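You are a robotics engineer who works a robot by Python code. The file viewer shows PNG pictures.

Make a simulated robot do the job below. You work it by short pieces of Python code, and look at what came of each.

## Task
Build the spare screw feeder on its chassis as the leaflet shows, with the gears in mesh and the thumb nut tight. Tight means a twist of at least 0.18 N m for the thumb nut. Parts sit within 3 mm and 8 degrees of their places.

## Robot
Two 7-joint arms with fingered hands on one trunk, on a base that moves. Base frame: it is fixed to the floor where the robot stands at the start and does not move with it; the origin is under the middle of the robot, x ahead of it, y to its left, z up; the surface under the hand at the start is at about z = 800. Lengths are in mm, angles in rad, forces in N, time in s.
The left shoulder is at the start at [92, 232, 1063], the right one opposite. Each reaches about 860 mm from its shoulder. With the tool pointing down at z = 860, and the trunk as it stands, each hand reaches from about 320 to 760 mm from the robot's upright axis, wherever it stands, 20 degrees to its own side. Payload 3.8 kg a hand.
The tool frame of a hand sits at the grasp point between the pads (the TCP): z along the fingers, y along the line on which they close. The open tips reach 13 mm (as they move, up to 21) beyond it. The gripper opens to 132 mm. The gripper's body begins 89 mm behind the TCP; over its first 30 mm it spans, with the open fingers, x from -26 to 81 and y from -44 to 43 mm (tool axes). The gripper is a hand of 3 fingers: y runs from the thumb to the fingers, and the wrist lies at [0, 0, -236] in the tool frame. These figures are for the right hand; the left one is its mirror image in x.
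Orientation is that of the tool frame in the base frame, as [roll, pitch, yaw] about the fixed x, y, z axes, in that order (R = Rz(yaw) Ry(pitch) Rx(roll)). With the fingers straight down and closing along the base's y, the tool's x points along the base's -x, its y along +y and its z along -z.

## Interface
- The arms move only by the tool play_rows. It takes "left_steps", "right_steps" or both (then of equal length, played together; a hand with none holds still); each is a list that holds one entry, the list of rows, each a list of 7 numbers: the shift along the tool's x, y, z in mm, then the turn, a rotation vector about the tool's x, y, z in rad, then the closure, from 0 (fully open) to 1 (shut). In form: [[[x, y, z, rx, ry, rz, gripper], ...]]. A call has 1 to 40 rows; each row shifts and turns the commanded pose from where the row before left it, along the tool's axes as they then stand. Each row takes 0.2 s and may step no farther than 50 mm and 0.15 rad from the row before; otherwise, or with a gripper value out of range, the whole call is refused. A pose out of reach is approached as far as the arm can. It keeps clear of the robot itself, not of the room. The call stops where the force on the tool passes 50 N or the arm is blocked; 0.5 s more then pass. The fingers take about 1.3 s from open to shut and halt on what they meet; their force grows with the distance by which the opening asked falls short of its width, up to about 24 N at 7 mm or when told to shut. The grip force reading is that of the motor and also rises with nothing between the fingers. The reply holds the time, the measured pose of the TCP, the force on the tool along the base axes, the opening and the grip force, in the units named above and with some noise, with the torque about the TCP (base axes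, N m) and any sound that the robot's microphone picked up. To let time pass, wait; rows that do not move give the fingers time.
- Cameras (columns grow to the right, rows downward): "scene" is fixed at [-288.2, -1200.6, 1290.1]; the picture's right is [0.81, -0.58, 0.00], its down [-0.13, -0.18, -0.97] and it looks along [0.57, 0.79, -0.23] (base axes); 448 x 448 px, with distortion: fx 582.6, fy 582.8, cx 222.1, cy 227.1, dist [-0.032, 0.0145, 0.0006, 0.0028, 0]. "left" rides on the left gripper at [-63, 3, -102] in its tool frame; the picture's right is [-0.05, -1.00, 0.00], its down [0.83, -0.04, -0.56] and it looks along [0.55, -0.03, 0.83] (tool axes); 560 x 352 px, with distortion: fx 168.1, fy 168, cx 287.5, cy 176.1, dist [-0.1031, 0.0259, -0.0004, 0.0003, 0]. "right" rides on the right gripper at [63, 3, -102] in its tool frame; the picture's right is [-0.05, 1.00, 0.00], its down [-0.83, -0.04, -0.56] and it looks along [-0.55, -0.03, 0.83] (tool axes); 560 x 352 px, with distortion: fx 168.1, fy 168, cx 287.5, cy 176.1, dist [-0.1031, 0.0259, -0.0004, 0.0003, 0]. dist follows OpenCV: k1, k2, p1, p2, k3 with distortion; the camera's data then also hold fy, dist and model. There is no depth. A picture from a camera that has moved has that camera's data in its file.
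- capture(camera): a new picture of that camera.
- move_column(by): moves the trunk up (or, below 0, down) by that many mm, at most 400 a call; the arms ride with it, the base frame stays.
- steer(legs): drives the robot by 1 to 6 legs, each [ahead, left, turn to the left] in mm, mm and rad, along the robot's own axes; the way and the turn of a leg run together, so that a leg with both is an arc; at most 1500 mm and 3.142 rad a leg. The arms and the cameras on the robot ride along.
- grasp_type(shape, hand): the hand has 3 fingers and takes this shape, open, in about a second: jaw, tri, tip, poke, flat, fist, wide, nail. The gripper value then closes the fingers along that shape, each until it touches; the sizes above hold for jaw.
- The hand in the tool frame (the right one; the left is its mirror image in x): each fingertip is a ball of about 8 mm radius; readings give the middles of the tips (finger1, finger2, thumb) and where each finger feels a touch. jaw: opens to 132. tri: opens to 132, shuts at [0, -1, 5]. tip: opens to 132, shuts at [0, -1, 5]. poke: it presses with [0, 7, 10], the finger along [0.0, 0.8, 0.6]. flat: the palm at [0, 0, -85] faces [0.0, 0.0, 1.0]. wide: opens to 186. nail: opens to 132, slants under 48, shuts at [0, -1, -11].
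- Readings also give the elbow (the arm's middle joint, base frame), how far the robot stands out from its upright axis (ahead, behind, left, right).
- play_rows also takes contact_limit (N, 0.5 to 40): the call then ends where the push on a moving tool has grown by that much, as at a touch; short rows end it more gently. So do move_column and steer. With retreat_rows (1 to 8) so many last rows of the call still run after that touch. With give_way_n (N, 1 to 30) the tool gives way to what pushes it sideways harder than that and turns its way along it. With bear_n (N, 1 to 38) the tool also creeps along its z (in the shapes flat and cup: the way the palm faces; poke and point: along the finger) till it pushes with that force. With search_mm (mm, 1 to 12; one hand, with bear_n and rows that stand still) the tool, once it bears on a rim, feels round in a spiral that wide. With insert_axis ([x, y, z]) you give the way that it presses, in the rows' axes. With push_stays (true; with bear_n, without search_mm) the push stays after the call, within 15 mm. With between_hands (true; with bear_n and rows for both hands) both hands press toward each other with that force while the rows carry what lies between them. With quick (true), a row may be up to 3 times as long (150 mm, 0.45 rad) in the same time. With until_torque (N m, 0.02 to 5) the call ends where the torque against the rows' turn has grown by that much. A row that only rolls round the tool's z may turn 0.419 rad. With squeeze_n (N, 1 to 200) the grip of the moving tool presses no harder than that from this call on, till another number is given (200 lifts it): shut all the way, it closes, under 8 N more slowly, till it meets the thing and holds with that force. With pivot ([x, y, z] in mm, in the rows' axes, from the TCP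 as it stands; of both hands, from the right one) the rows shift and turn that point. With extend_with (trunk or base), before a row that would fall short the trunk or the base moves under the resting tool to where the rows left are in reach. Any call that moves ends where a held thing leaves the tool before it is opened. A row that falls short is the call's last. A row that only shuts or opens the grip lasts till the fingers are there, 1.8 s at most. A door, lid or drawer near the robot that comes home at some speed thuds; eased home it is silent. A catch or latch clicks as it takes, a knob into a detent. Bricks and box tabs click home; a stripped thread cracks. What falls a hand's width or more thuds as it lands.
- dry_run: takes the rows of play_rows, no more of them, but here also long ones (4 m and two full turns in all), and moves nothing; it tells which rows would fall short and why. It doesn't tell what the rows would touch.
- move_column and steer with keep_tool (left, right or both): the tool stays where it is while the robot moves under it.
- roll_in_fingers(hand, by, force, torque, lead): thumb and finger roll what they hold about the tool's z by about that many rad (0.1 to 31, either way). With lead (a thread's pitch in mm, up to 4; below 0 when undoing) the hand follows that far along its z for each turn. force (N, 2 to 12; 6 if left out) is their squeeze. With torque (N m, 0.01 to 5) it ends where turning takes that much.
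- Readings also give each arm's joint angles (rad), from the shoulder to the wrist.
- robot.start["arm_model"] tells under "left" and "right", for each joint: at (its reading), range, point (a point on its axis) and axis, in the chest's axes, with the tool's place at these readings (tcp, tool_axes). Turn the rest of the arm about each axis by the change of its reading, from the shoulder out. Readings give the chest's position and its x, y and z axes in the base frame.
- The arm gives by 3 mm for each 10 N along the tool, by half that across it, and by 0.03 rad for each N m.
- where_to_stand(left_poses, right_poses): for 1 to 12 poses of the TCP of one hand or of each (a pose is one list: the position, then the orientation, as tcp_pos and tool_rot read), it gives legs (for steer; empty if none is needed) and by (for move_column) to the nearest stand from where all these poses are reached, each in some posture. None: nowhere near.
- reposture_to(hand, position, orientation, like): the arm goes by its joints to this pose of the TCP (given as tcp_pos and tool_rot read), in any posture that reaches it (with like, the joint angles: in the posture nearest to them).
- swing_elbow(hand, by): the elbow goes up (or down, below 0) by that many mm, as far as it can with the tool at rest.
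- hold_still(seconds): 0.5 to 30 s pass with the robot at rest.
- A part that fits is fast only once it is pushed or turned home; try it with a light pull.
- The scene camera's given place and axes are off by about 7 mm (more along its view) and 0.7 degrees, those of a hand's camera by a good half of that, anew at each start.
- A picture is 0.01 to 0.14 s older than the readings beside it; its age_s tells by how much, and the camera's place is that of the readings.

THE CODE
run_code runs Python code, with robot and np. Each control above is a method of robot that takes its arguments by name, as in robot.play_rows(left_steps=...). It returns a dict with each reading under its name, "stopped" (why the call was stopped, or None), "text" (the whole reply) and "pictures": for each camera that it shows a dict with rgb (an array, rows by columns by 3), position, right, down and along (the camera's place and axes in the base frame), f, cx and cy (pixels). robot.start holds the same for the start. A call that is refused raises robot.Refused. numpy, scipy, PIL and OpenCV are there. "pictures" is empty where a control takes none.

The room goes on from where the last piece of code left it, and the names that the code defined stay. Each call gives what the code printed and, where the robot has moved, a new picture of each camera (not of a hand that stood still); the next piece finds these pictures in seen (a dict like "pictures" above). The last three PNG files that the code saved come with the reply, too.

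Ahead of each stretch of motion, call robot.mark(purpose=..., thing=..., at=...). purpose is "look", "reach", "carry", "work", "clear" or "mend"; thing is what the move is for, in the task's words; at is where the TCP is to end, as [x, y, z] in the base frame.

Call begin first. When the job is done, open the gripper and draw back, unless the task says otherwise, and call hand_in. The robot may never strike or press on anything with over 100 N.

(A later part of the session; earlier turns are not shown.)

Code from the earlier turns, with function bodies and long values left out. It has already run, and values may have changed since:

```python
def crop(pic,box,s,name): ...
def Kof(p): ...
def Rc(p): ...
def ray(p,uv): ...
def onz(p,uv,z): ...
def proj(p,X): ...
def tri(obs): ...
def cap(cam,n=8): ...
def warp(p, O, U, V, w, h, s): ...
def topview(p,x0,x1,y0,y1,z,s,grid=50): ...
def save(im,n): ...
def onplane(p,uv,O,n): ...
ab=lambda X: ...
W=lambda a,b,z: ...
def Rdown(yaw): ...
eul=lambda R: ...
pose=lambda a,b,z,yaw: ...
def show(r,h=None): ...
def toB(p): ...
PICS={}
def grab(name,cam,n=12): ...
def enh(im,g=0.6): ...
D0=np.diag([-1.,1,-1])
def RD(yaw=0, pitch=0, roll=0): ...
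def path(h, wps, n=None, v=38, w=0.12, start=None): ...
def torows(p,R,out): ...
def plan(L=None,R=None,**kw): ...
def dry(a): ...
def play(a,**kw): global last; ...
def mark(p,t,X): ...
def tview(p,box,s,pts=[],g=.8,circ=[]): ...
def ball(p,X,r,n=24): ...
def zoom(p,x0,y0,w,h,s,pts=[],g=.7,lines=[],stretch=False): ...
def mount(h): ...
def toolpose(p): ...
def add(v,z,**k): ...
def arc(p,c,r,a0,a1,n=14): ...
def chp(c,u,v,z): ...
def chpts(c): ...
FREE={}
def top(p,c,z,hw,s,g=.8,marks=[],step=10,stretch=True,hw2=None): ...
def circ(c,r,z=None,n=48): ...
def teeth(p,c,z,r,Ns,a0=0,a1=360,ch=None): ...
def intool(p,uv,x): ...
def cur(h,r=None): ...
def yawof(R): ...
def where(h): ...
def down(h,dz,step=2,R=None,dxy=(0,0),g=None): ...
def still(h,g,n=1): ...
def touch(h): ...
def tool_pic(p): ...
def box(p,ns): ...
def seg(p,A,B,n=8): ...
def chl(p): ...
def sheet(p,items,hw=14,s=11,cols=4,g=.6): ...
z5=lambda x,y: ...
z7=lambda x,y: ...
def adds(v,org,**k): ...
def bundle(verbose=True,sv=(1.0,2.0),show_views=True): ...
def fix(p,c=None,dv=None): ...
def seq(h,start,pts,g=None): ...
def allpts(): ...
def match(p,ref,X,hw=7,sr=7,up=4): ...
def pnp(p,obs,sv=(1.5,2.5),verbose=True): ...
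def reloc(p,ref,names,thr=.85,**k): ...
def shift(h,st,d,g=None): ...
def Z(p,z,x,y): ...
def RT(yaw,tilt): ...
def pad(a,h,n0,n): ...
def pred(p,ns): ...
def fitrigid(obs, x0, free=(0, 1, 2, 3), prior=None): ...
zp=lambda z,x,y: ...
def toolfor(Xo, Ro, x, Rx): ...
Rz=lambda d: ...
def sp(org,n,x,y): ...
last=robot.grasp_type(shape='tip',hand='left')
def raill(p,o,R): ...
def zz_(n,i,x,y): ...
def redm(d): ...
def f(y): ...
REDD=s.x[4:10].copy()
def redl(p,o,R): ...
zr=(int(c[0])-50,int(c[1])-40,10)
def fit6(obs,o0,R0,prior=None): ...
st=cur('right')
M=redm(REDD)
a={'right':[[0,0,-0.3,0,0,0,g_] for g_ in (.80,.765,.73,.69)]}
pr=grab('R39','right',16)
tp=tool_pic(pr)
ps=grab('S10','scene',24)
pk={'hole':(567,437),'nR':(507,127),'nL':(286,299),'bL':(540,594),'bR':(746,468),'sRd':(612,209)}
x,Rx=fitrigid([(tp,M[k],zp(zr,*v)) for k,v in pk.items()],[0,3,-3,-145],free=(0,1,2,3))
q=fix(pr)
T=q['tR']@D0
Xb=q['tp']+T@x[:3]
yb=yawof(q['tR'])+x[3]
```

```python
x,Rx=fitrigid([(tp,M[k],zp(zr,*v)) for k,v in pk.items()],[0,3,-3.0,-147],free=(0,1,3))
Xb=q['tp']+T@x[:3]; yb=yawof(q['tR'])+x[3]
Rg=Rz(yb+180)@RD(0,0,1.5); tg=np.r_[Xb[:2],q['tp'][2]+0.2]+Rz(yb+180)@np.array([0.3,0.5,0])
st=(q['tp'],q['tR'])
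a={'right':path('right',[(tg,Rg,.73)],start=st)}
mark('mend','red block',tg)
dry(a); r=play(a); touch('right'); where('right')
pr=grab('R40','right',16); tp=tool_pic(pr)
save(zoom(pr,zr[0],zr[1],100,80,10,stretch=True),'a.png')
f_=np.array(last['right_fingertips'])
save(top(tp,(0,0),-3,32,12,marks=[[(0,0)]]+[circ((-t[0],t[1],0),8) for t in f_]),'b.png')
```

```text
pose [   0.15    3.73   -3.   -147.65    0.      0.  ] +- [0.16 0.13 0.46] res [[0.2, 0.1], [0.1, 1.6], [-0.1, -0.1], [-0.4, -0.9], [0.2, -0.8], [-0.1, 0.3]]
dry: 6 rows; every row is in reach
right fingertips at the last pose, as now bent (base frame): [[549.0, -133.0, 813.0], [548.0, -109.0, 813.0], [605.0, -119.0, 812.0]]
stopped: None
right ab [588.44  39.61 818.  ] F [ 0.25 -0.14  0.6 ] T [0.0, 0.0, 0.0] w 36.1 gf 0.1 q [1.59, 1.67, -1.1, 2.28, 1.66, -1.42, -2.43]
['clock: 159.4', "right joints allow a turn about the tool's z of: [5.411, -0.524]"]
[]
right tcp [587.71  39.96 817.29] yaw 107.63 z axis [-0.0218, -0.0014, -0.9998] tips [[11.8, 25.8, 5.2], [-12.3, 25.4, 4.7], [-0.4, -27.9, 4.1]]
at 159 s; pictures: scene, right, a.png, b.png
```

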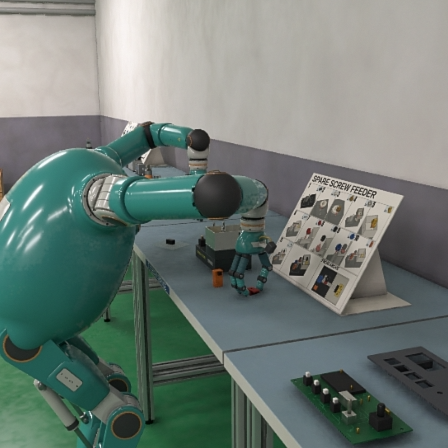

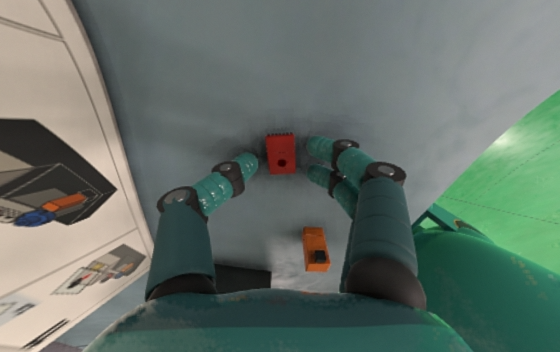

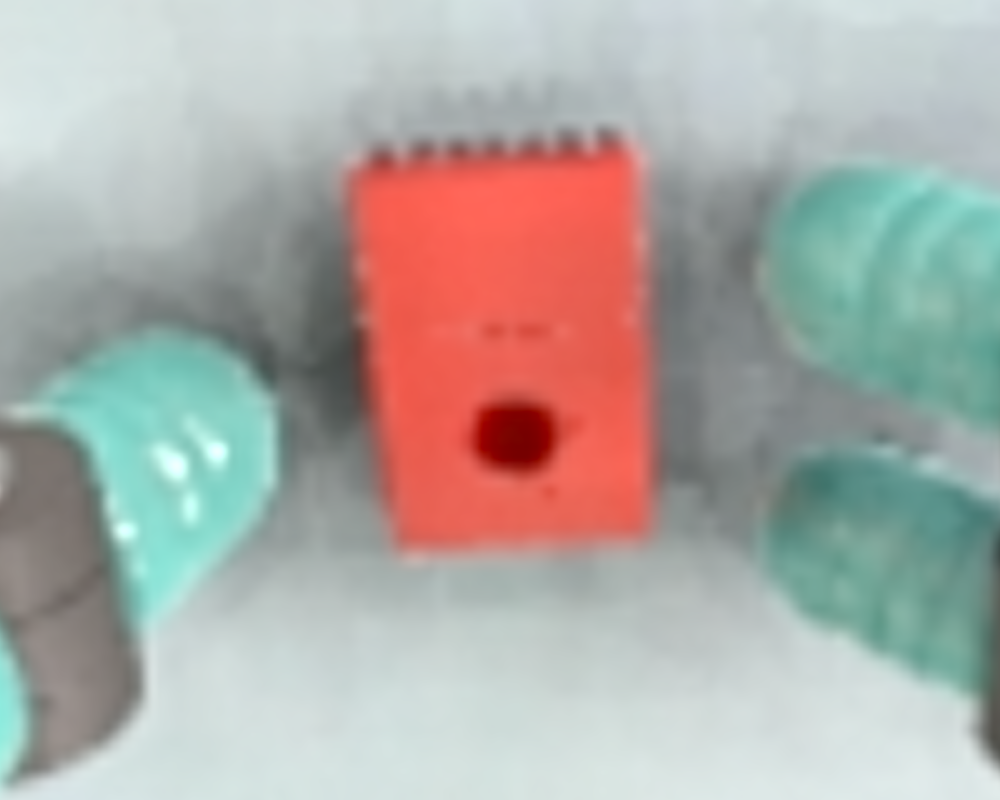

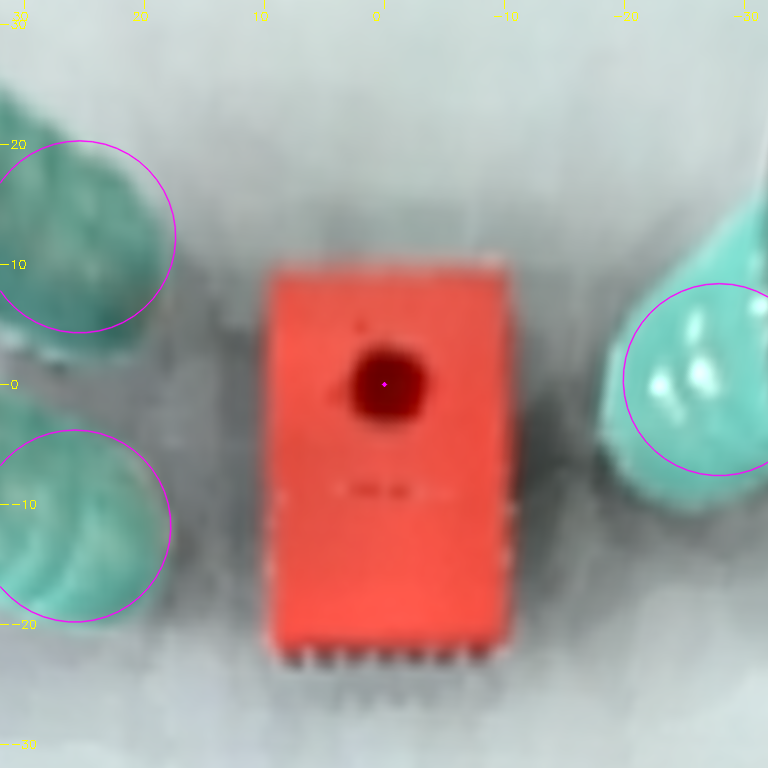

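```python
a={'right':[[0,0,1.0,0,0,0,.78]]*5+[[0,0,-0.9,0,0,0,.78]]}
r=play(a,contact_limit=1.5,retreat_rows=1); touch('right'); where('right')
pr=grab('R41','right',16); tp=tool_pic(pr)
f_=np.array(last['right_fingertips'])
save(top(tp,(0,0),-2,32,12,marks=[[(0,0)]]+[circ((-t[0],t[1],0),8) for t in f_]),'b.png')
ps=grab('S10','scene',24); save(zoom(ps,225,262,56,44,18,stretch=True),'a.png')
```

```text
stopped: None
right ab [587.45  40.16 815.5 ] F [-0.6  -0.07  1.1 ] T [-0.032, 0.002, 0.0] w 29.6 gf 0.1 q [1.59, 1.67, -1.11, 2.28, 1.66, -1.42, -2.42]
['clock: 161.6', "right joints allow a turn about the tool's z of: [5.411, -0.524]", 'a touch in row 5; it went on from row 6']
['right_touch: [-, -, [4.0, -28.4, 15.5]]']
right tcp [587.38  40.38 814.31] yaw 107.64 z axis [-0.0195, -0.0019, -0.9998] tips [[11.4, 23.4, 6.6], [-12.1, 23.4, 6.5], [0.1, -24.6, 4.1]]
at 162 s; pictures: scene, right, b.png, a.png
```

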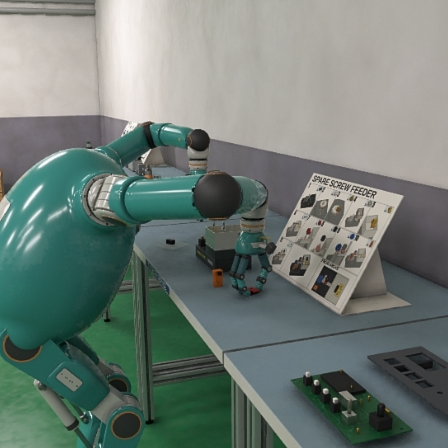

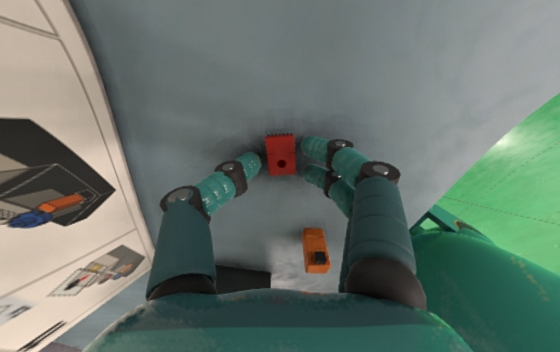

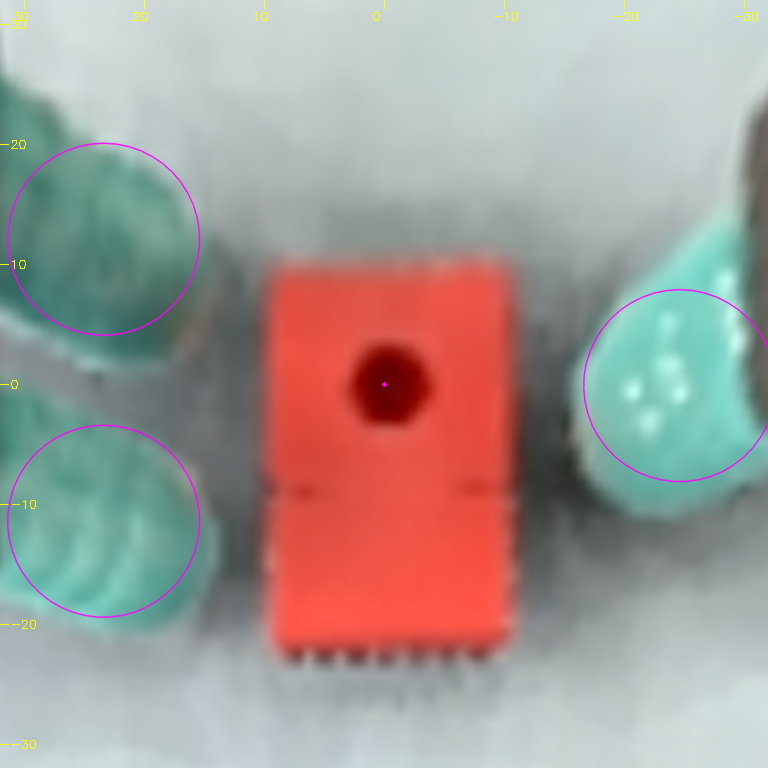

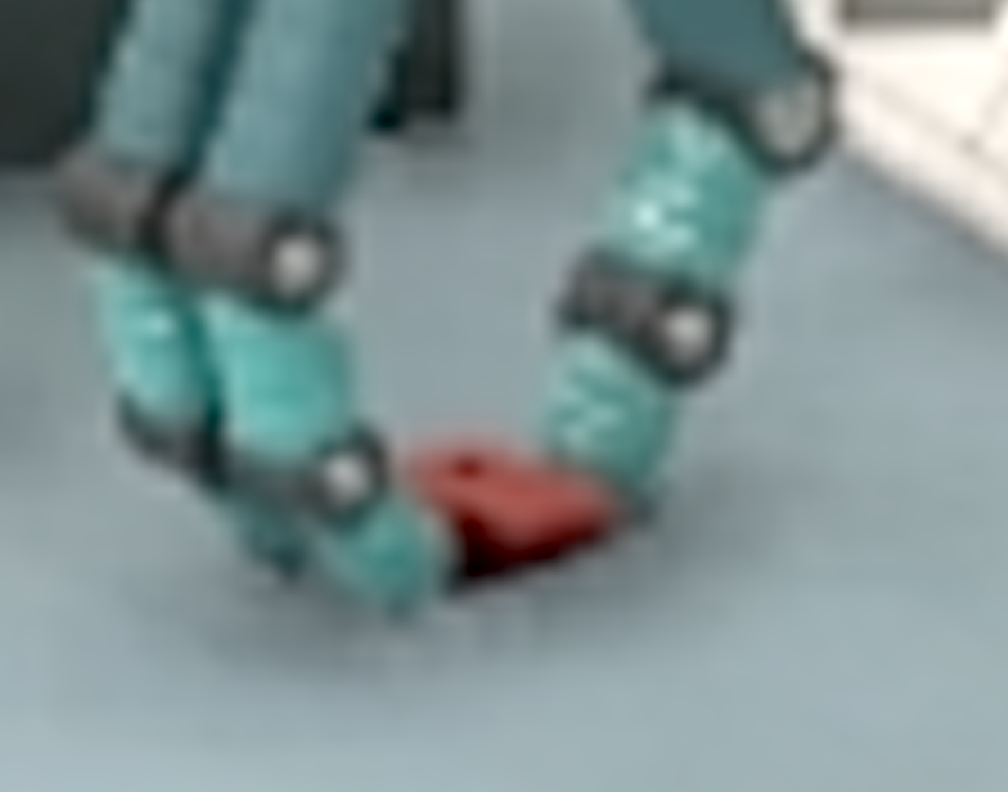

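```python
r=play({'right':[[0,0,-0.7,0,0,0,.78]]}); touch('right')
t_=[l for l in last['text'].split('\n') if l.startswith('right_touch')]
if not t_:
    r=play(still('right',1.0,1),squeeze_n=6); touch('right'); print(last['right_fingertips'])
pr=grab('R42','right',16); tp=tool_pic(pr)
f_=np.array(last['right_fingertips'])
save(top(tp,(0,0),-2,32,12,marks=[[(0,0)]]+[circ((-t[0],t[1],0),8) for t in f_]),'b.png')
```

```text
stopped: None
right ab [587.92  39.98 816.8 ] F [0.07 0.85 0.5 ] T [-0.004, 0.051, -0.05] w 29.2 gf 0.1 q [1.59, 1.67, -1.1, 2.28, 1.66, -1.42, -2.42]
['clock: 162.1', "right joints allow a turn about the tool's z of: [5.411, -0.524]"]
[]
stopped: None
right ab [587.85  39.86 816.9 ] F [ 0.22 -0.04 -0.6 ] T [-0.001, 0.041, 0.02] w 16.0 gf 6.2 q [1.59, 1.67, -1.1, 2.28, 1.66, -1.42, -2.42]
['clock: 163.3', "right joints allow a turn about the tool's z of: [5.411, -0.524]"]
['right_touch: [[10.9, 9.6, 5.4], [-9.0, 10.7, 5.2], [-0.6, -11.0, 3.9]]']
[[12.2, 14.8, 5.2], [-12.3, 15.3, 4.9], [0.3, -17.0, 4.3]]
at 163 s; pictures: scene, right, b.png
```

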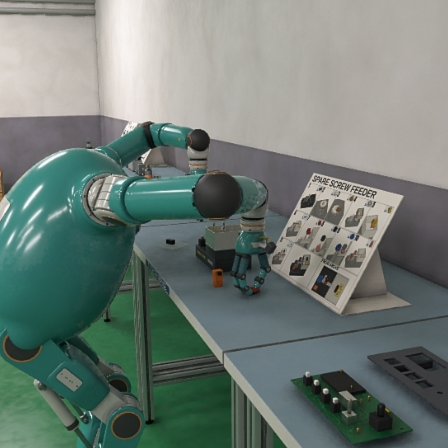

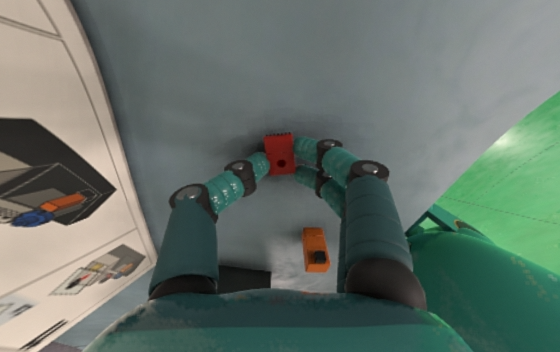

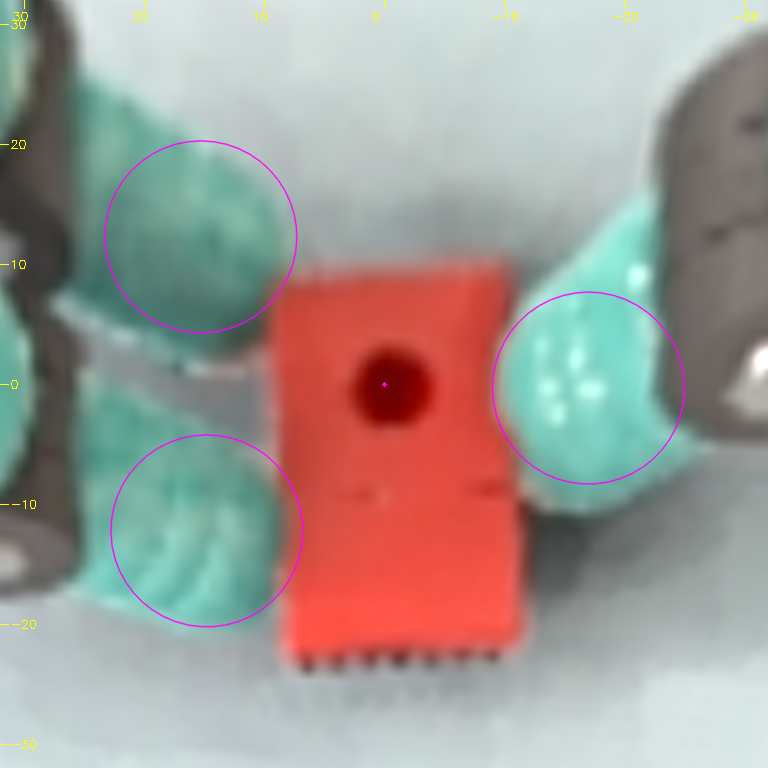

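```python
st=cur('right'); p0,R0=st
stud=FREE['stud']; Rh=Rz(-3.7)@RD(0,0,1.5)
hov=np.array([stud[0]+0.4,stud[1]+0.4,944])
a={'right':path('right',[(p0+[0,0,10],R0),(p0+[0,3,45],Rz(103)@RD(0,0,1.5)),((596,110,930),Rz(75)@RD(0,0,1.5)),((614,240,968),Rz(30)@RD(0,0,1.5)),((629,338,960),Rz(0)@RD(0,0,1.5)),(hov,Rh)],start=st,v=30)}
dry(a); mark('carry','red block',(stud[0],stud[1],917))
r=play(a,squeeze_n=8); touch('right'); where('right')
pr=grab('R43','right',16); tp=tool_pic(pr); pl=grab('L37','left',16); pl['dv']=PICS['L33'].get('dv')
save(zoom(pr,zr[0],zr[1],100,80,10,stretch=True),'a.png')
save(zoom(pl,400,90,160,120,8,stretch=True),'b.png')
save(zoom(pr,130,40,300,220,4,stretch=True,pts=list(pred(pr,['hBL','hFL','post','dow','stud','s1','s2','hs1','hs2']).values())),'c.png')
```

```text
dry: 19 rows; every row is in reach
right fingertips at the last pose, as now bent (base frame): [[696.0, 186.0, 939.0], [718.0, 179.0, 939.0], [696.0, 152.0, 939.0]]
stopped: None
right ab [630.85 352.87 944.5 ] F [-1.06  0.43  0.3 ] T [-0.029, -0.008, -0.01] w 13.4 gf 8.0 q [2.27, 0.75, -1.26, 1.76, 1.86, -1.62, 0.04]
['clock: 167.7', "right joints allow a turn about the tool's z of: [3.316, -2.967]"]
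['right_touch: [[11.7, 9.0, 5.1], [-9.1, 10.6, 5.2], [0.4, -9.2, 5.1]]']
right tcp [630.76 352.46 942.85] yaw -3.47 z axis [0.0016, 0.0261, -0.9997] tips [[11.8, 15.3, 5.9], [-11.8, 15.4, 5.8], [0.3, -17.0, 4.3]]
at 168 s; pictures: scene, right, a.png, b.png, c.png
```

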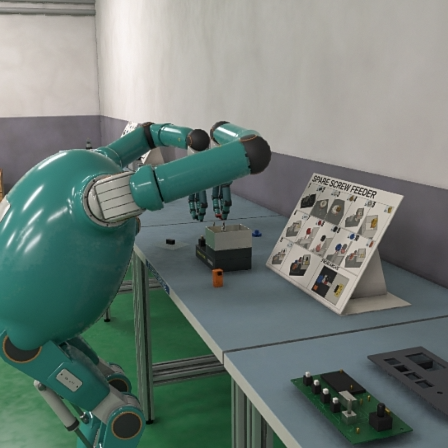

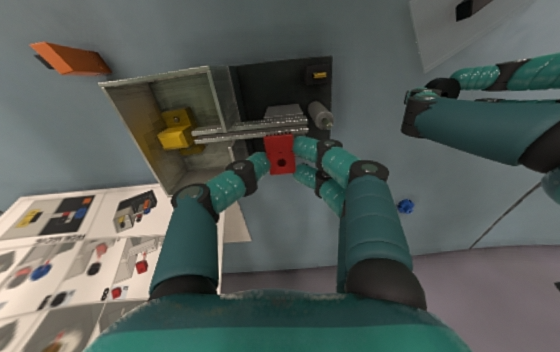

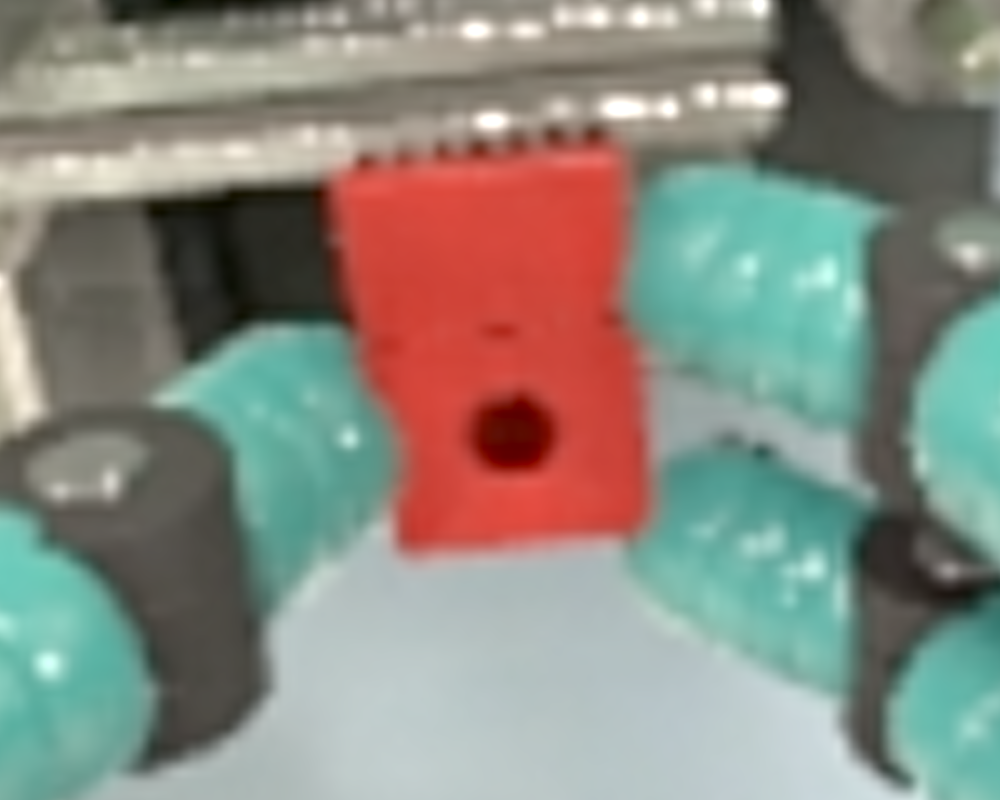

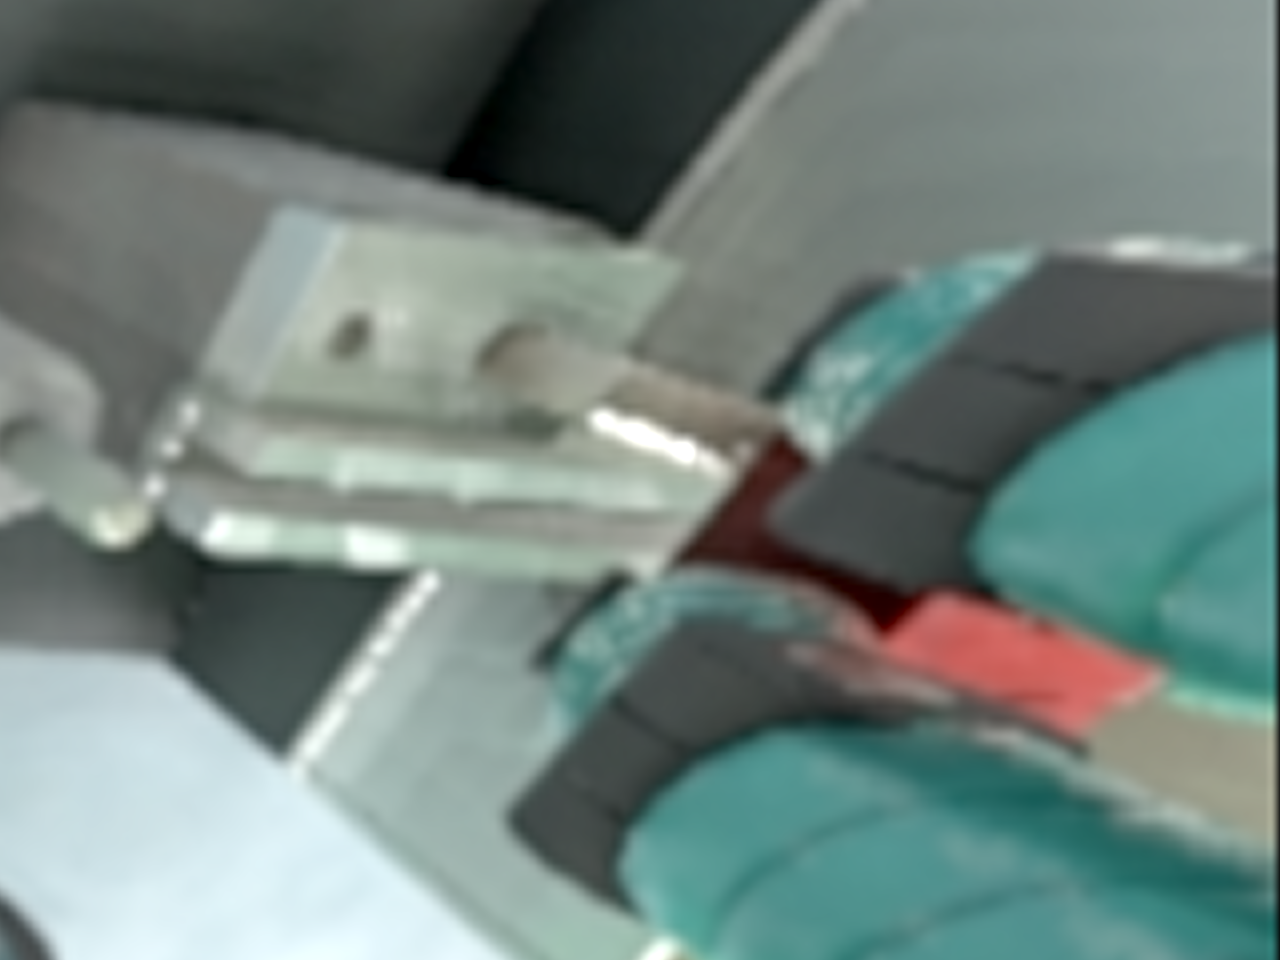

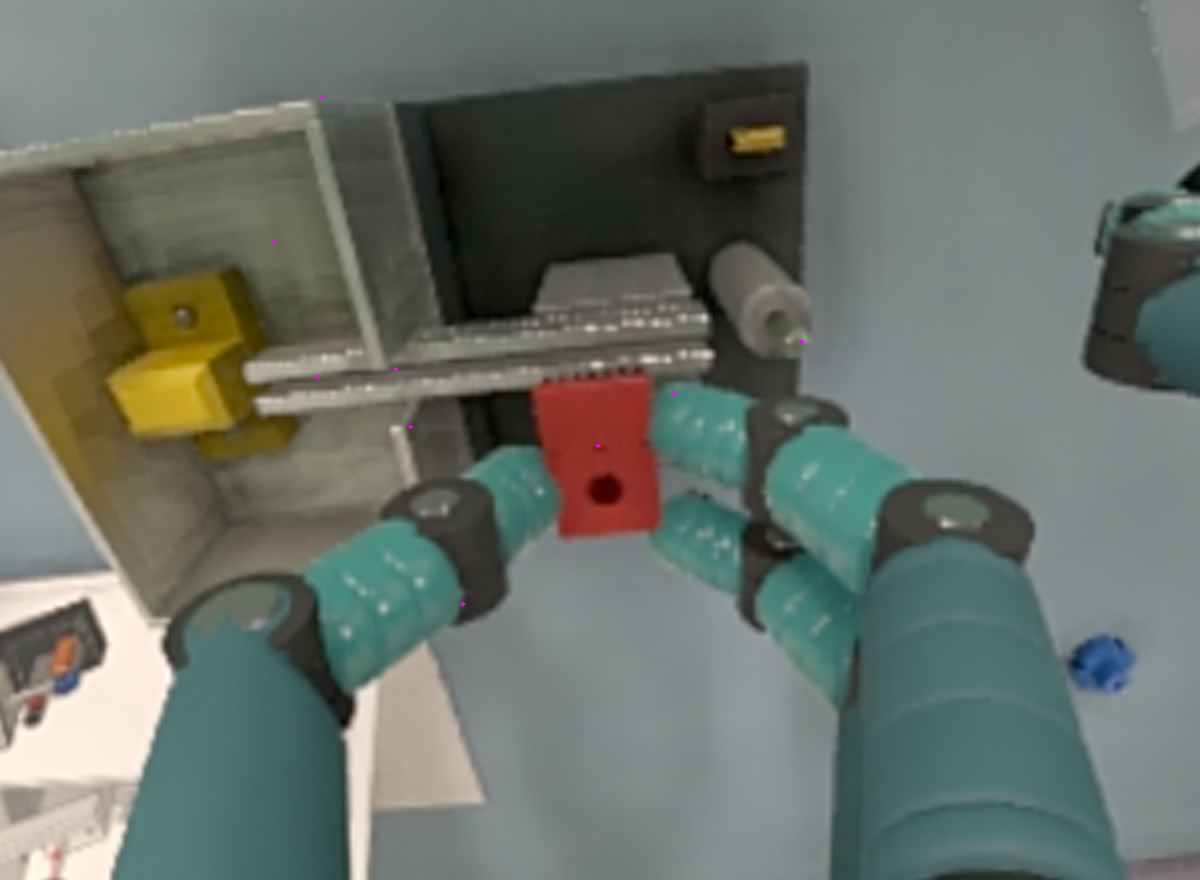

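```python
A=allpts(); print({k:np.round(v,1).tolist() for k,v in A.items()})
A['railF1']=np.array([610.2,376.8,901.0]); A['railF2']=np.array([608.2,271.8,901.0])
it={k:proj(fix(pr),A[k])[0] for k in ['hFL','hFR','hs1','hs2','post','bFL','railF1','railF2'] if k in A}
im,O43=sheet(pr,it,hw=14,s=11); save(im,'a.png'); print({k:((it[k]-O43[k][:2])*11).round() for k in it})
```

```text
{'bFR': [559.2, 227.4, 803.3], 'tFR': [559.2, 227.4, 838.9], 'gFR': [559.2, 227.4, 867.6], 'pFR': [607.7, 338.5, 887.4], 'bFL': [563.1, 415.7, 803.3], 'tFL': [563.1, 415.7, 838.9], 'gFL': [560.9, 311.5, 867.6], 'pFL': [608.4, 375.8, 887.4], 'bBR': [667.8, 225.2, 803.3], 'tBR': [667.8, 225.2, 838.9], 'gBR': [667.8, 225.2, 867.6], 'pBR': [641.8, 337.8, 887.4], 'bBL': [671.7, 413.5, 803.3], 'tBL': [671.7, 413.5, 838.9], 'gBL': [669.5, 309.2, 867.6], 'pBL': [642.5, 375.1, 887.4], 'pin': [626.7, 94.8, 818.0], 'post': [616.5, 395.9, 909.1], 'red': [585.1, 40.2, 813.9], 'rh1': [620.9, -40.0, 806.5], 'rh2': [622.3, -56.9, 807.6], 's1': [587.3, 267.6, 859.4], 's2': [625.8, 266.3, 859.4], 'wh': [783.5, 411.5, 817.1], 'pin2': [669.8, 166.2, 817.3], 'dow': [631.3, 368.6, 893.7], 'stud': [631.0, 350.3, 919.0], 'hBL': [671.0, 310.2, 917.1], 'hBR': [668.1, 225.1, 918.2], 'hFL': [560.6, 312.8, 917.8], 'hFR': [559.3, 227.4, 918.7], 'hs1': [622.1, 311.1, 917.3], 'hs2': [609.3, 311.7, 917.4]}
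{'hFL': array([150., 156.]), 'hFR': array([459., 153.]), 'hs1': array([765., 149.]), 'hs2': array([1076.,  155.]), 'post': array([157., 466.]), 'bFL': array([457., 466.]), 'railF1': array([775., 461.]), 'railF2': array([1080.,  462.])}
at 168 s; pictures: a.png
```

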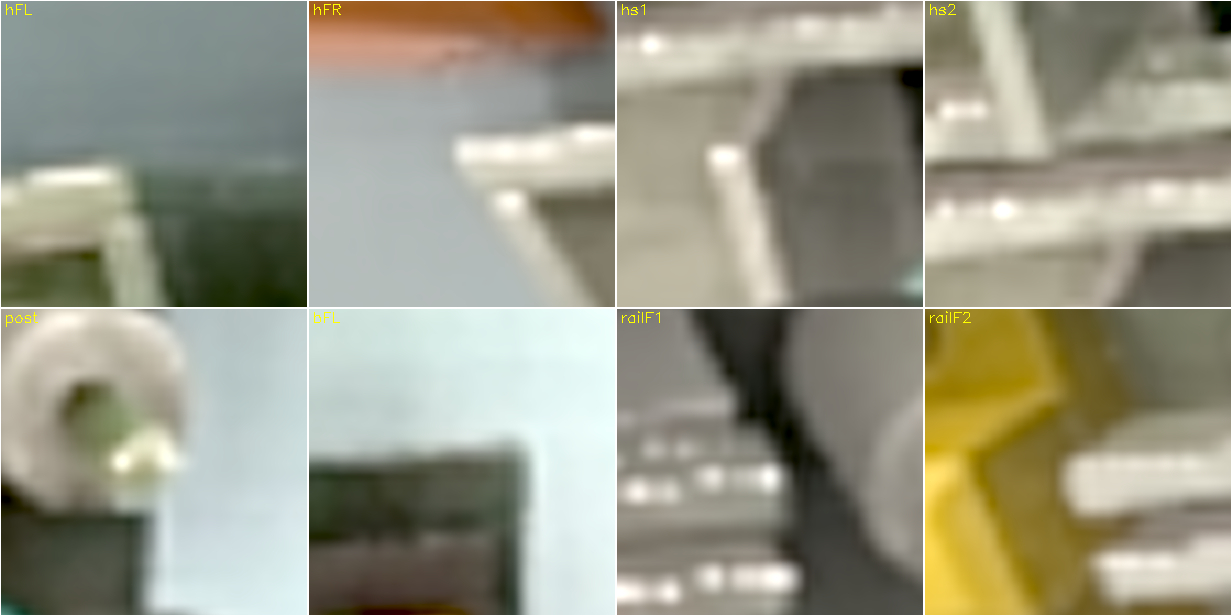

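```python
obs=[(A['hFL'],sp(O43,'hFL',128,165)),(A['hFR'],sp(O43,'hFR',451,143)),(A['hs1'],sp(O43,'hs1',744,143)),(A['hs2'],sp(O43,'hs2',1055,153)),(A['post'],sp(O43,'post',148,462)),(A['tFL'],sp(O43,'bFL',528,446)),(A['railF1'],sp(O43,'railF1',782,468)),(A['railF2'],sp(O43,'railF2',1063,460))]
pnp(pr,obs); tp=tool_pic(pr)
REDD[:5]=[9.7,21.3,10,13.2,8.4]; M=redm(REDD)
pk={'hole':(512,433),'nL':(329,177),'nR':(622,148),'bL':(401,555),'bR':(655,540)}
xr,Rxr=fitrigid([(tp,M[k],zp(zr,*v)) for k,v in pk.items()],[0,0,-2.2,182,-1.5,0],free=(0,1,2,3,4,5),prior=(3,3,.6,5,1.5,1.5))
q=fix(pr); T=q['tR']@D0; Xo=q['tp']+T@xr[:3]; Ro=T@Rxr
print('hole top',Xo,'bottom',Xo+Ro@[0,0,-13.2],'axes',Ro.T.round(3).tolist())
reloc(pl,PICS['L36'],['post','dow','gBL','pBL','tBL','tFL'],thr=.8)
save(zoom(pl,400,90,160,120,8,stretch=True,lines=redl(pl,Xo,Ro)+[seg(pl,stud-[0,0,24],stud)]),'b.png')
save(zoom(pr,zr[0],zr[1],100,80,10,stretch=True,lines=redl(pr,Xo,Ro)),'a.png')
```

```text
dv [ 0.27  1.31 -0.07 -3.54  1.19  1.  ] res [[0.4, -1.0], [-0.5, 0.5], [0.5, 0.4], [0.4, 0.0], [-0.5, 0.4], [0.1, 0.0], [-1.9, -0.7], [0.4, -0.0]] 
 tcp [631.03 353.77 942.78] yaw -3.41 [0.0003, 0.0225, -0.9997]
pose [ -0.63  -0.47  -2.17 182.85  -1.65   0.47] +- [0.29 0.13 0.51 0.43 1.19 1.  ] res [[0.0, 0.3], [0.0, -0.1], [-0.1, 0.1], [-0.1, -0.0], [0.1, -0.3]]
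hole top [630.37 353.39 940.6 ] bottom [630.48 354.06 927.42] axes [[-1.0, 0.01, -0.008], [-0.01, -0.999, -0.051], [-0.009, -0.051, 0.999]]
[('post', 0.98), ('dow', 0.94), ('gBL', 0.99), ('pBL', 0.99), ('tBL', 0.99), ('tFL', 0.99)]
dv [ 0.19  0.01 -0.81 -0.11  0.77  0.27] res [[-0.1, -0.0], [0.2, -0.2], [0.0, 0.1], [-0.1, -0.0], [-0.0, 0.2], [-0.1, 0.0]] 
 tcp [600.38 487.5  913.46] yaw 0.01 [-0.002, 0.0028, -1.0]
at 168 s; pictures: b.png, a.png
```

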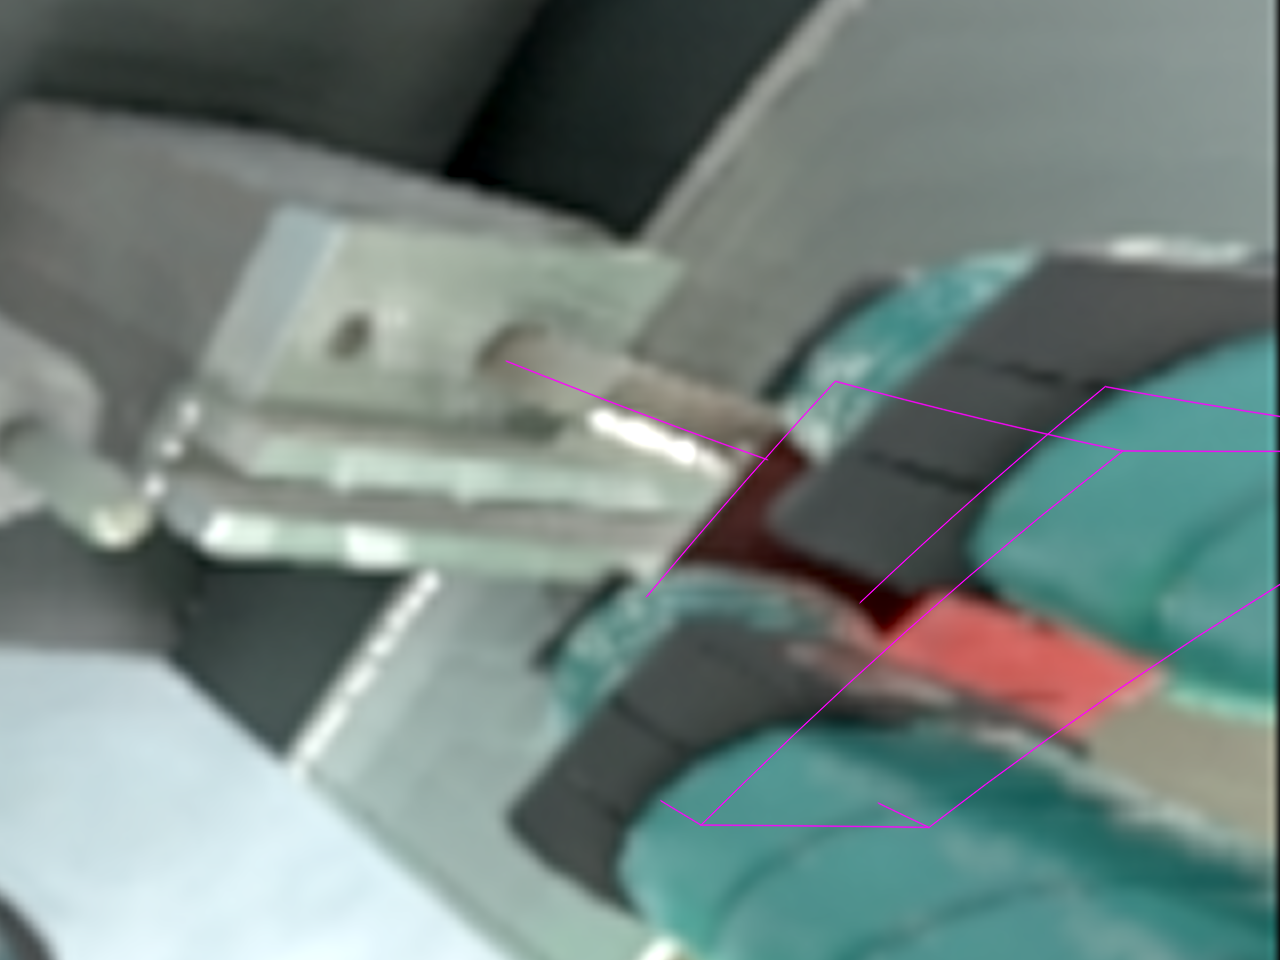

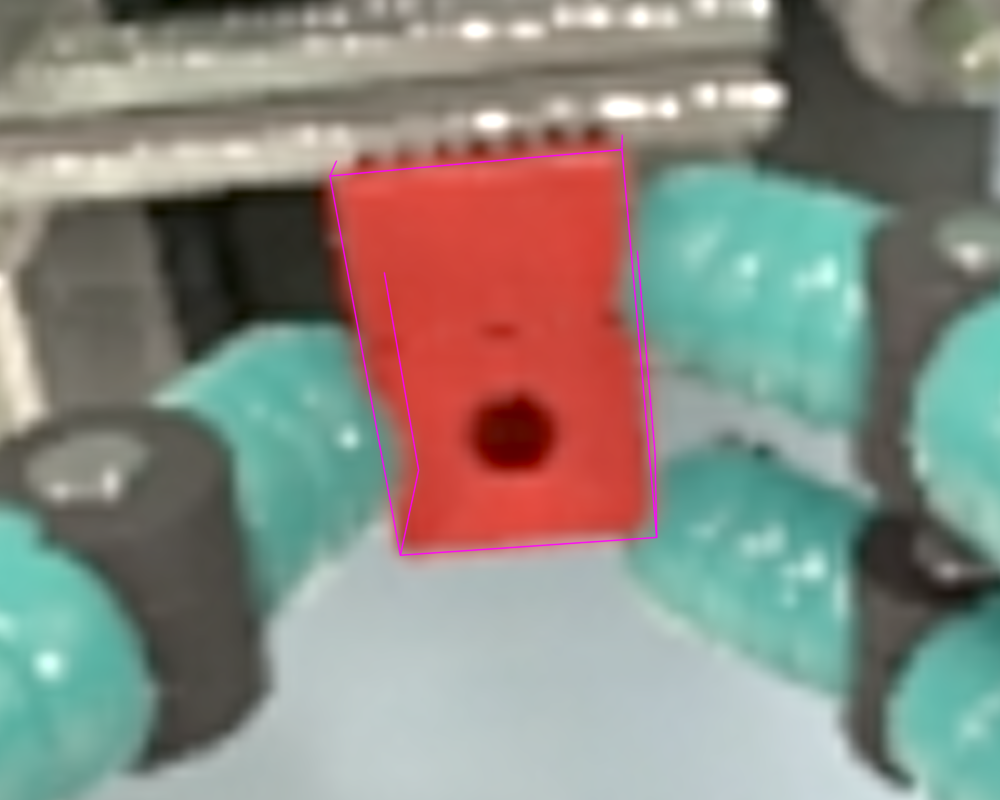

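```python
xr,Rxr=fitrigid([(tp,M[k],zp(zr,*v)) for k,v in pk.items()],[0,0,-2.2,182,1.5,0],free=(0,1,2,3,4,5),prior=(3,3,.6,5,1.,1.))
q=fix(pr); T=q['tR']@D0; Xo=q['tp']+T@xr[:3]; Ro=T@Rxr
print('hole top',Xo,'bottom',Xo+Ro@[0,0,-13.2],'axes',Ro.T.round(3).tolist())
tS,RS_=toolfor([stud[0]+.1,stud[1],919+13.2+2.5],Rz(178.83),xr,Rxr); print(tS,yawof(RS_),RS_[:,2])
st=(q['tp'],q['tR'])
r=play(seq('right',st,[((tS+q['tp'])/2+[0,-.8,1],RS_),(tS,RS_),(tS,RS_)]))
pr=grab('R44','right',16); pl=grab('L38','left',16)
FREE['railF2']=A['railF2']; FREE['railF1']=np.array([610.0,377.8,901.0])
reloc(pl,PICS['L37'],['post','dow','gBL','pBL','tBL','tFL'],thr=.8)
reloc(pr,PICS['R43'],['hFL','hFR','hs1','hs2','post','tFL','railF2','gFL'],thr=.8)
q=fix(pr); T=q['tR']@D0; Xo=q['tp']+T@xr[:3]; Ro=T@Rxr
print('hole top',Xo,'bottom',Xo+Ro@[0,0,-13.2],'axes',Ro.T.round(3).tolist())
save(zoom(pl,400,90,160,120,8,stretch=True,lines=redl(pl,Xo,Ro)+[seg(pl,stud-[0,0,24],stud)]),'b.png')
cl=[np.array([[616+.0204*(b_-350.3)+o_,b_] for b_ in (272,378)]) for o_ in (-6.25,0,6.25)]
save(top(pr,(616,345),901,25,10,hw2=65,marks=cl),'a.png')
```

```text
pose [ -0.64  -0.47  -2.21 182.56   0.82   0.23] +- [0.28 0.13 0.51 0.43 0.97 0.82] res [[-0.0, 0.3], [0.1, 0.0], [0.1, -0.0], [-0.2, 0.2], [0.0, -0.6]]
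hole top [630.37 353.38 940.56] bottom [630.42 353.49 927.36] axes [[-1.0, 0.015, -0.004], [-0.015, -1.0, -0.008], [-0.004, -0.008, 1.0]]
[631.76 350.73 936.92] -3.731988811352874 [-0.    0.01 -1.  ]
stopped: None
right ab [630.66 348.35 937.4 ] F [-0.42 -0.74  0.4 ] T [0.032, -0.002, -0.02] w 13.4 gf 7.5 q [2.26, 0.75, -1.27, 1.77, 1.85, -1.62, 0.04]
['clock: 168.6', "right joints allow a turn about the tool's z of: [3.316, -2.967]"]
[('post', 0.98), ('dow', 0.97), ('gBL', 0.99), ('pBL', 0.99), ('tBL', 1.0), ('tFL', 1.0)]
dv [ 0.14 -0.1  -0.79  0.95  0.23  0.3 ] res [[0.0, -0.0], [-0.1, 0.1], [-0.1, -0.0], [0.2, 0.0], [-0.1, -0.1], [0.1, -0.0]] 
 tcp [600.31 487.69 913.3 ] yaw 0.01 [-0.0018, 0.0036, -1.0]
[('hFL', 0.96), ('hFR', 0.98), ('hs1', 0.97), ('hs2', 0.92), ('post', 0.93), ('tFL', 1.0), ('railF2', 0.97), ('gFL', 0.99)]
dv [-0.11  1.4  -0.1  -2.15  0.54  4.18] res [[-0.0, -0.0], [-0.0, 0.1], [-0.0, -0.1], [0.2, 0.4], [0.3, -0.4], [-0.3, 0.1], [0.2, -0.0], [-0.3, -0.1]] 
 tcp [631.11 350.26 937.45] yaw -3.86 [-0.0026, 0.0164, -0.9999]
hole top [630.44 349.87 935.23] bottom [630.46 349.9  922.03] axes [[-1.0, 0.023, -0.001], [-0.023, -1.0, -0.002], [-0.001, -0.002, 1.0]]
at 169 s; pictures: scene, right, b.png, a.png
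```

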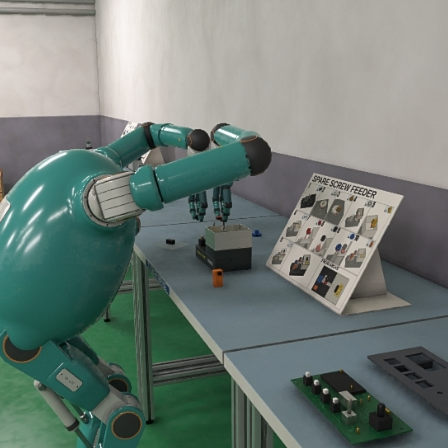

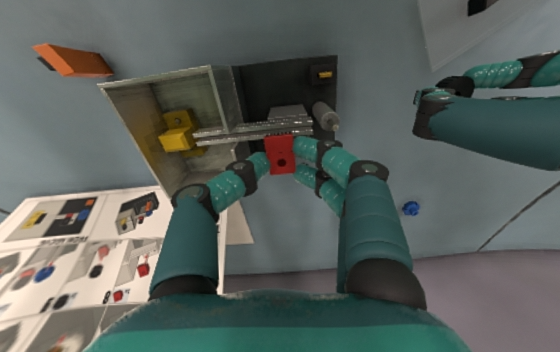

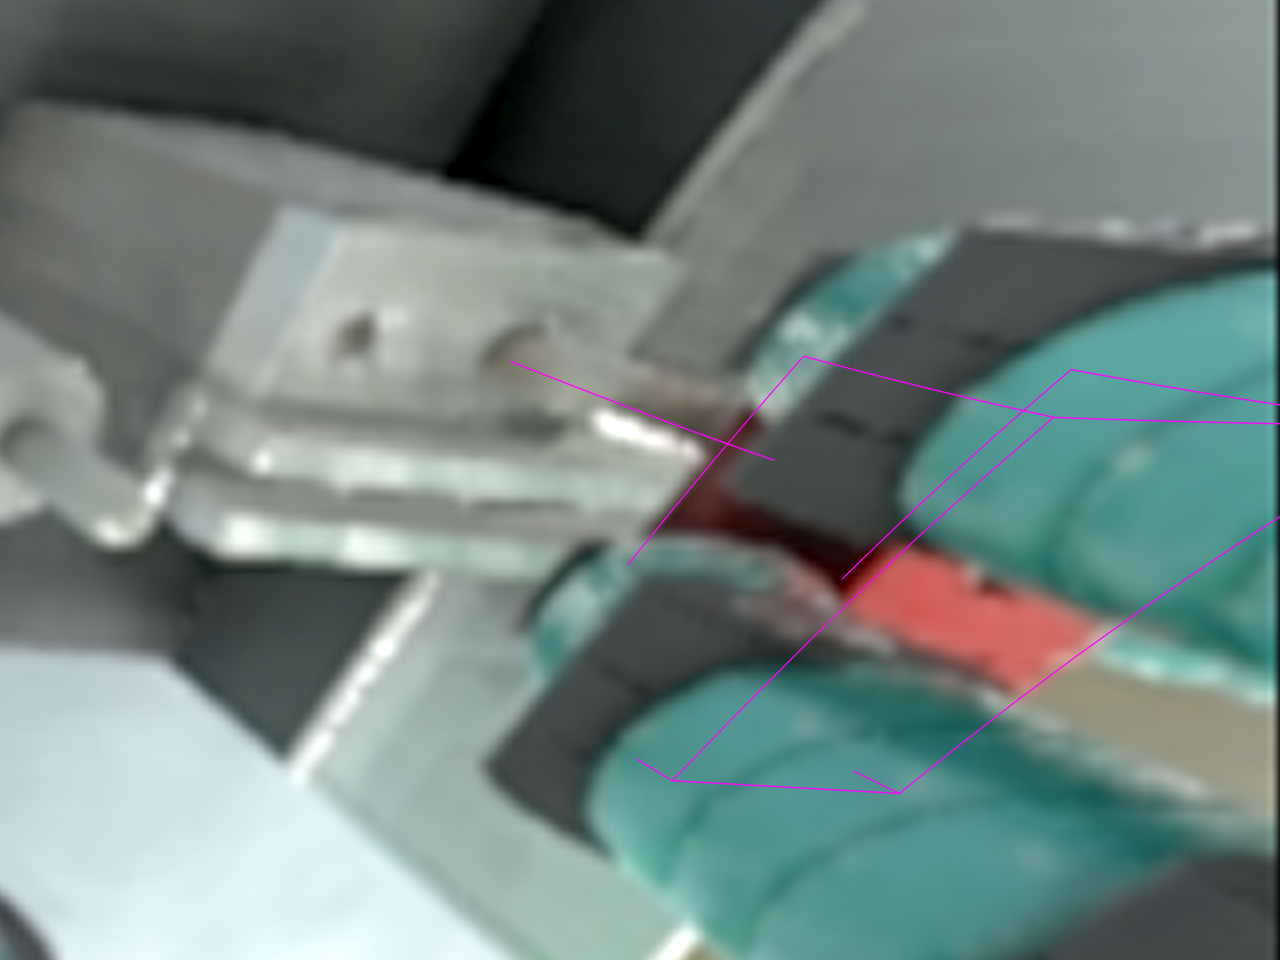

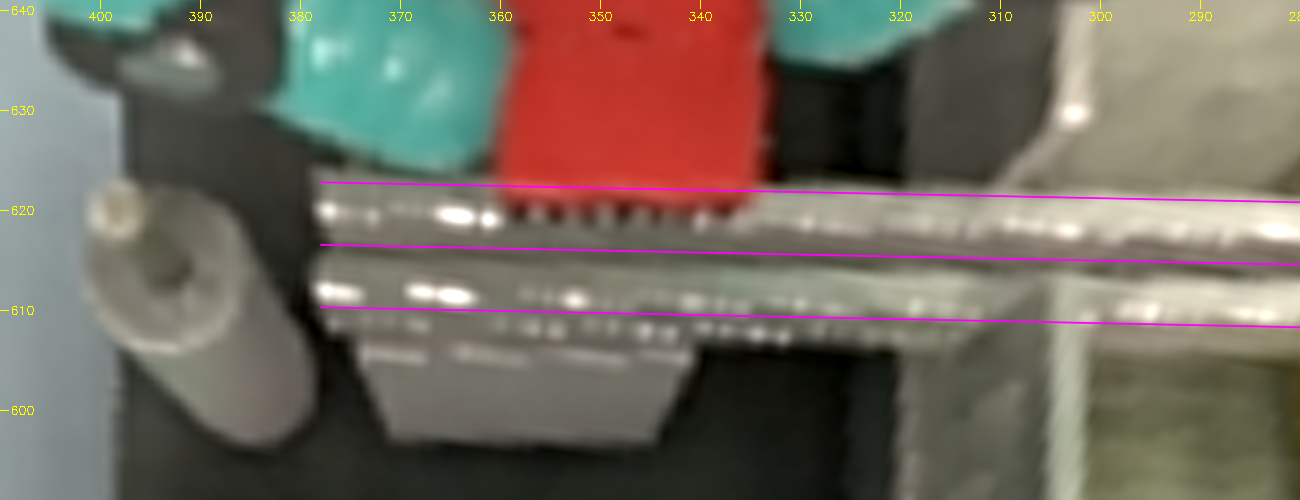

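```python
st=(q['tp'],q['tR']); p0,R0=st; c=np.array([.8,.4,0])
pts=[(p0+c+[0,0,-z_],R0) for z_ in (0.5,1.7,2.9,4.1,5.3,7,9,11.5,14,16.5,18.5,19.7)]
r=play(seq('right',st,pts),contact_limit=2.5); touch('right')
pr=grab('R45','right',16); pl=grab('L39','left',16)
reloc(pl,PICS['L37'],['post','dow','gBL','pBL','tBL','tFL'],thr=.8)
reloc(pr,PICS['R44'],['hFL','hFR','hs1','hs2','post','tFL','railF2','gFL'],thr=.8)
q=fix(pr); T=q['tR']@D0; Xo=q['tp']+T@xr[:3]; Ro=T@Rxr
print('hole top',Xo,'bottom',Xo+Ro@[0,0,-13.2],'axes',Ro.T.round(3).tolist())
save(zoom(pl,400,90,160,120,8,stretch=True,lines=redl(pl,Xo,Ro)),'b.png')
save(zoom(pr,zr[0],zr[1],100,80,10,stretch=True,lines=redl(pr,Xo,Ro)),'a.png')
```

```text
stopped: None
right ab [632.36 349.35 918.1 ] F [0.37 0.52 0.6 ] T [0.011, 0.034, 0.0] w 14.8 gf 8.3 q [2.22, 0.74, -1.29, 1.78, 1.81, -1.6, 0.05]
['clock: 171.5', "right joints allow a turn about the tool's z of: [3.316, -2.967]"]
['right_touch: [[11.4, 8.9, 5.1], [-9.4, 10.3, 5.7], [-0.2, -11.3, 3.6]]']
[('post', 0.97), ('dow', 0.84), ('gBL', 1.0), ('pBL', 0.99), ('tBL', 1.0), ('tFL', 0.99)]
dv [ 0.17  0.12 -0.53  1.3   0.37  0.1 ] res [[0.1, -0.1], [-0.0, 0.3], [-0.1, -0.0], [0.2, -0.0], [-0.2, -0.0], [0.0, -0.1]] 
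 tcp [600.39 487.83 913.65] yaw -0.00 [-0.0018, 0.0041, -1.0]
[('hFL', 0.9), ('hFR', 0.96), ('hs1', 0.92), ('hs2', 0.85), ('post', 0.9), ('tFL', 1.0), ('railF2', 0.98), ('gFL', 0.96)]
dv [-0.64 -0.14 -0.72 -2.06  0.58  3.98] res [[-0.2, 0.3], [0.0, -0.0], [0.4, -0.3], [-0.0, 0.7], [0.3, -0.8], [-0.2, 0.3], [-0.1, -0.2], [-0.2, -0.2]] 
 tcp [631.96 351.3  917.48] yaw -3.81 [-0.0018, 0.0171, -0.9999]
hole top [631.29 350.91 915.26] bottom [631.32 350.95 902.06] axes [[-1.0, 0.022, -0.002], [-0.022, -1.0, -0.003], [-0.002, -0.003, 1.0]]
at 171 s; pictures: scene, right, b.png, a.png
```

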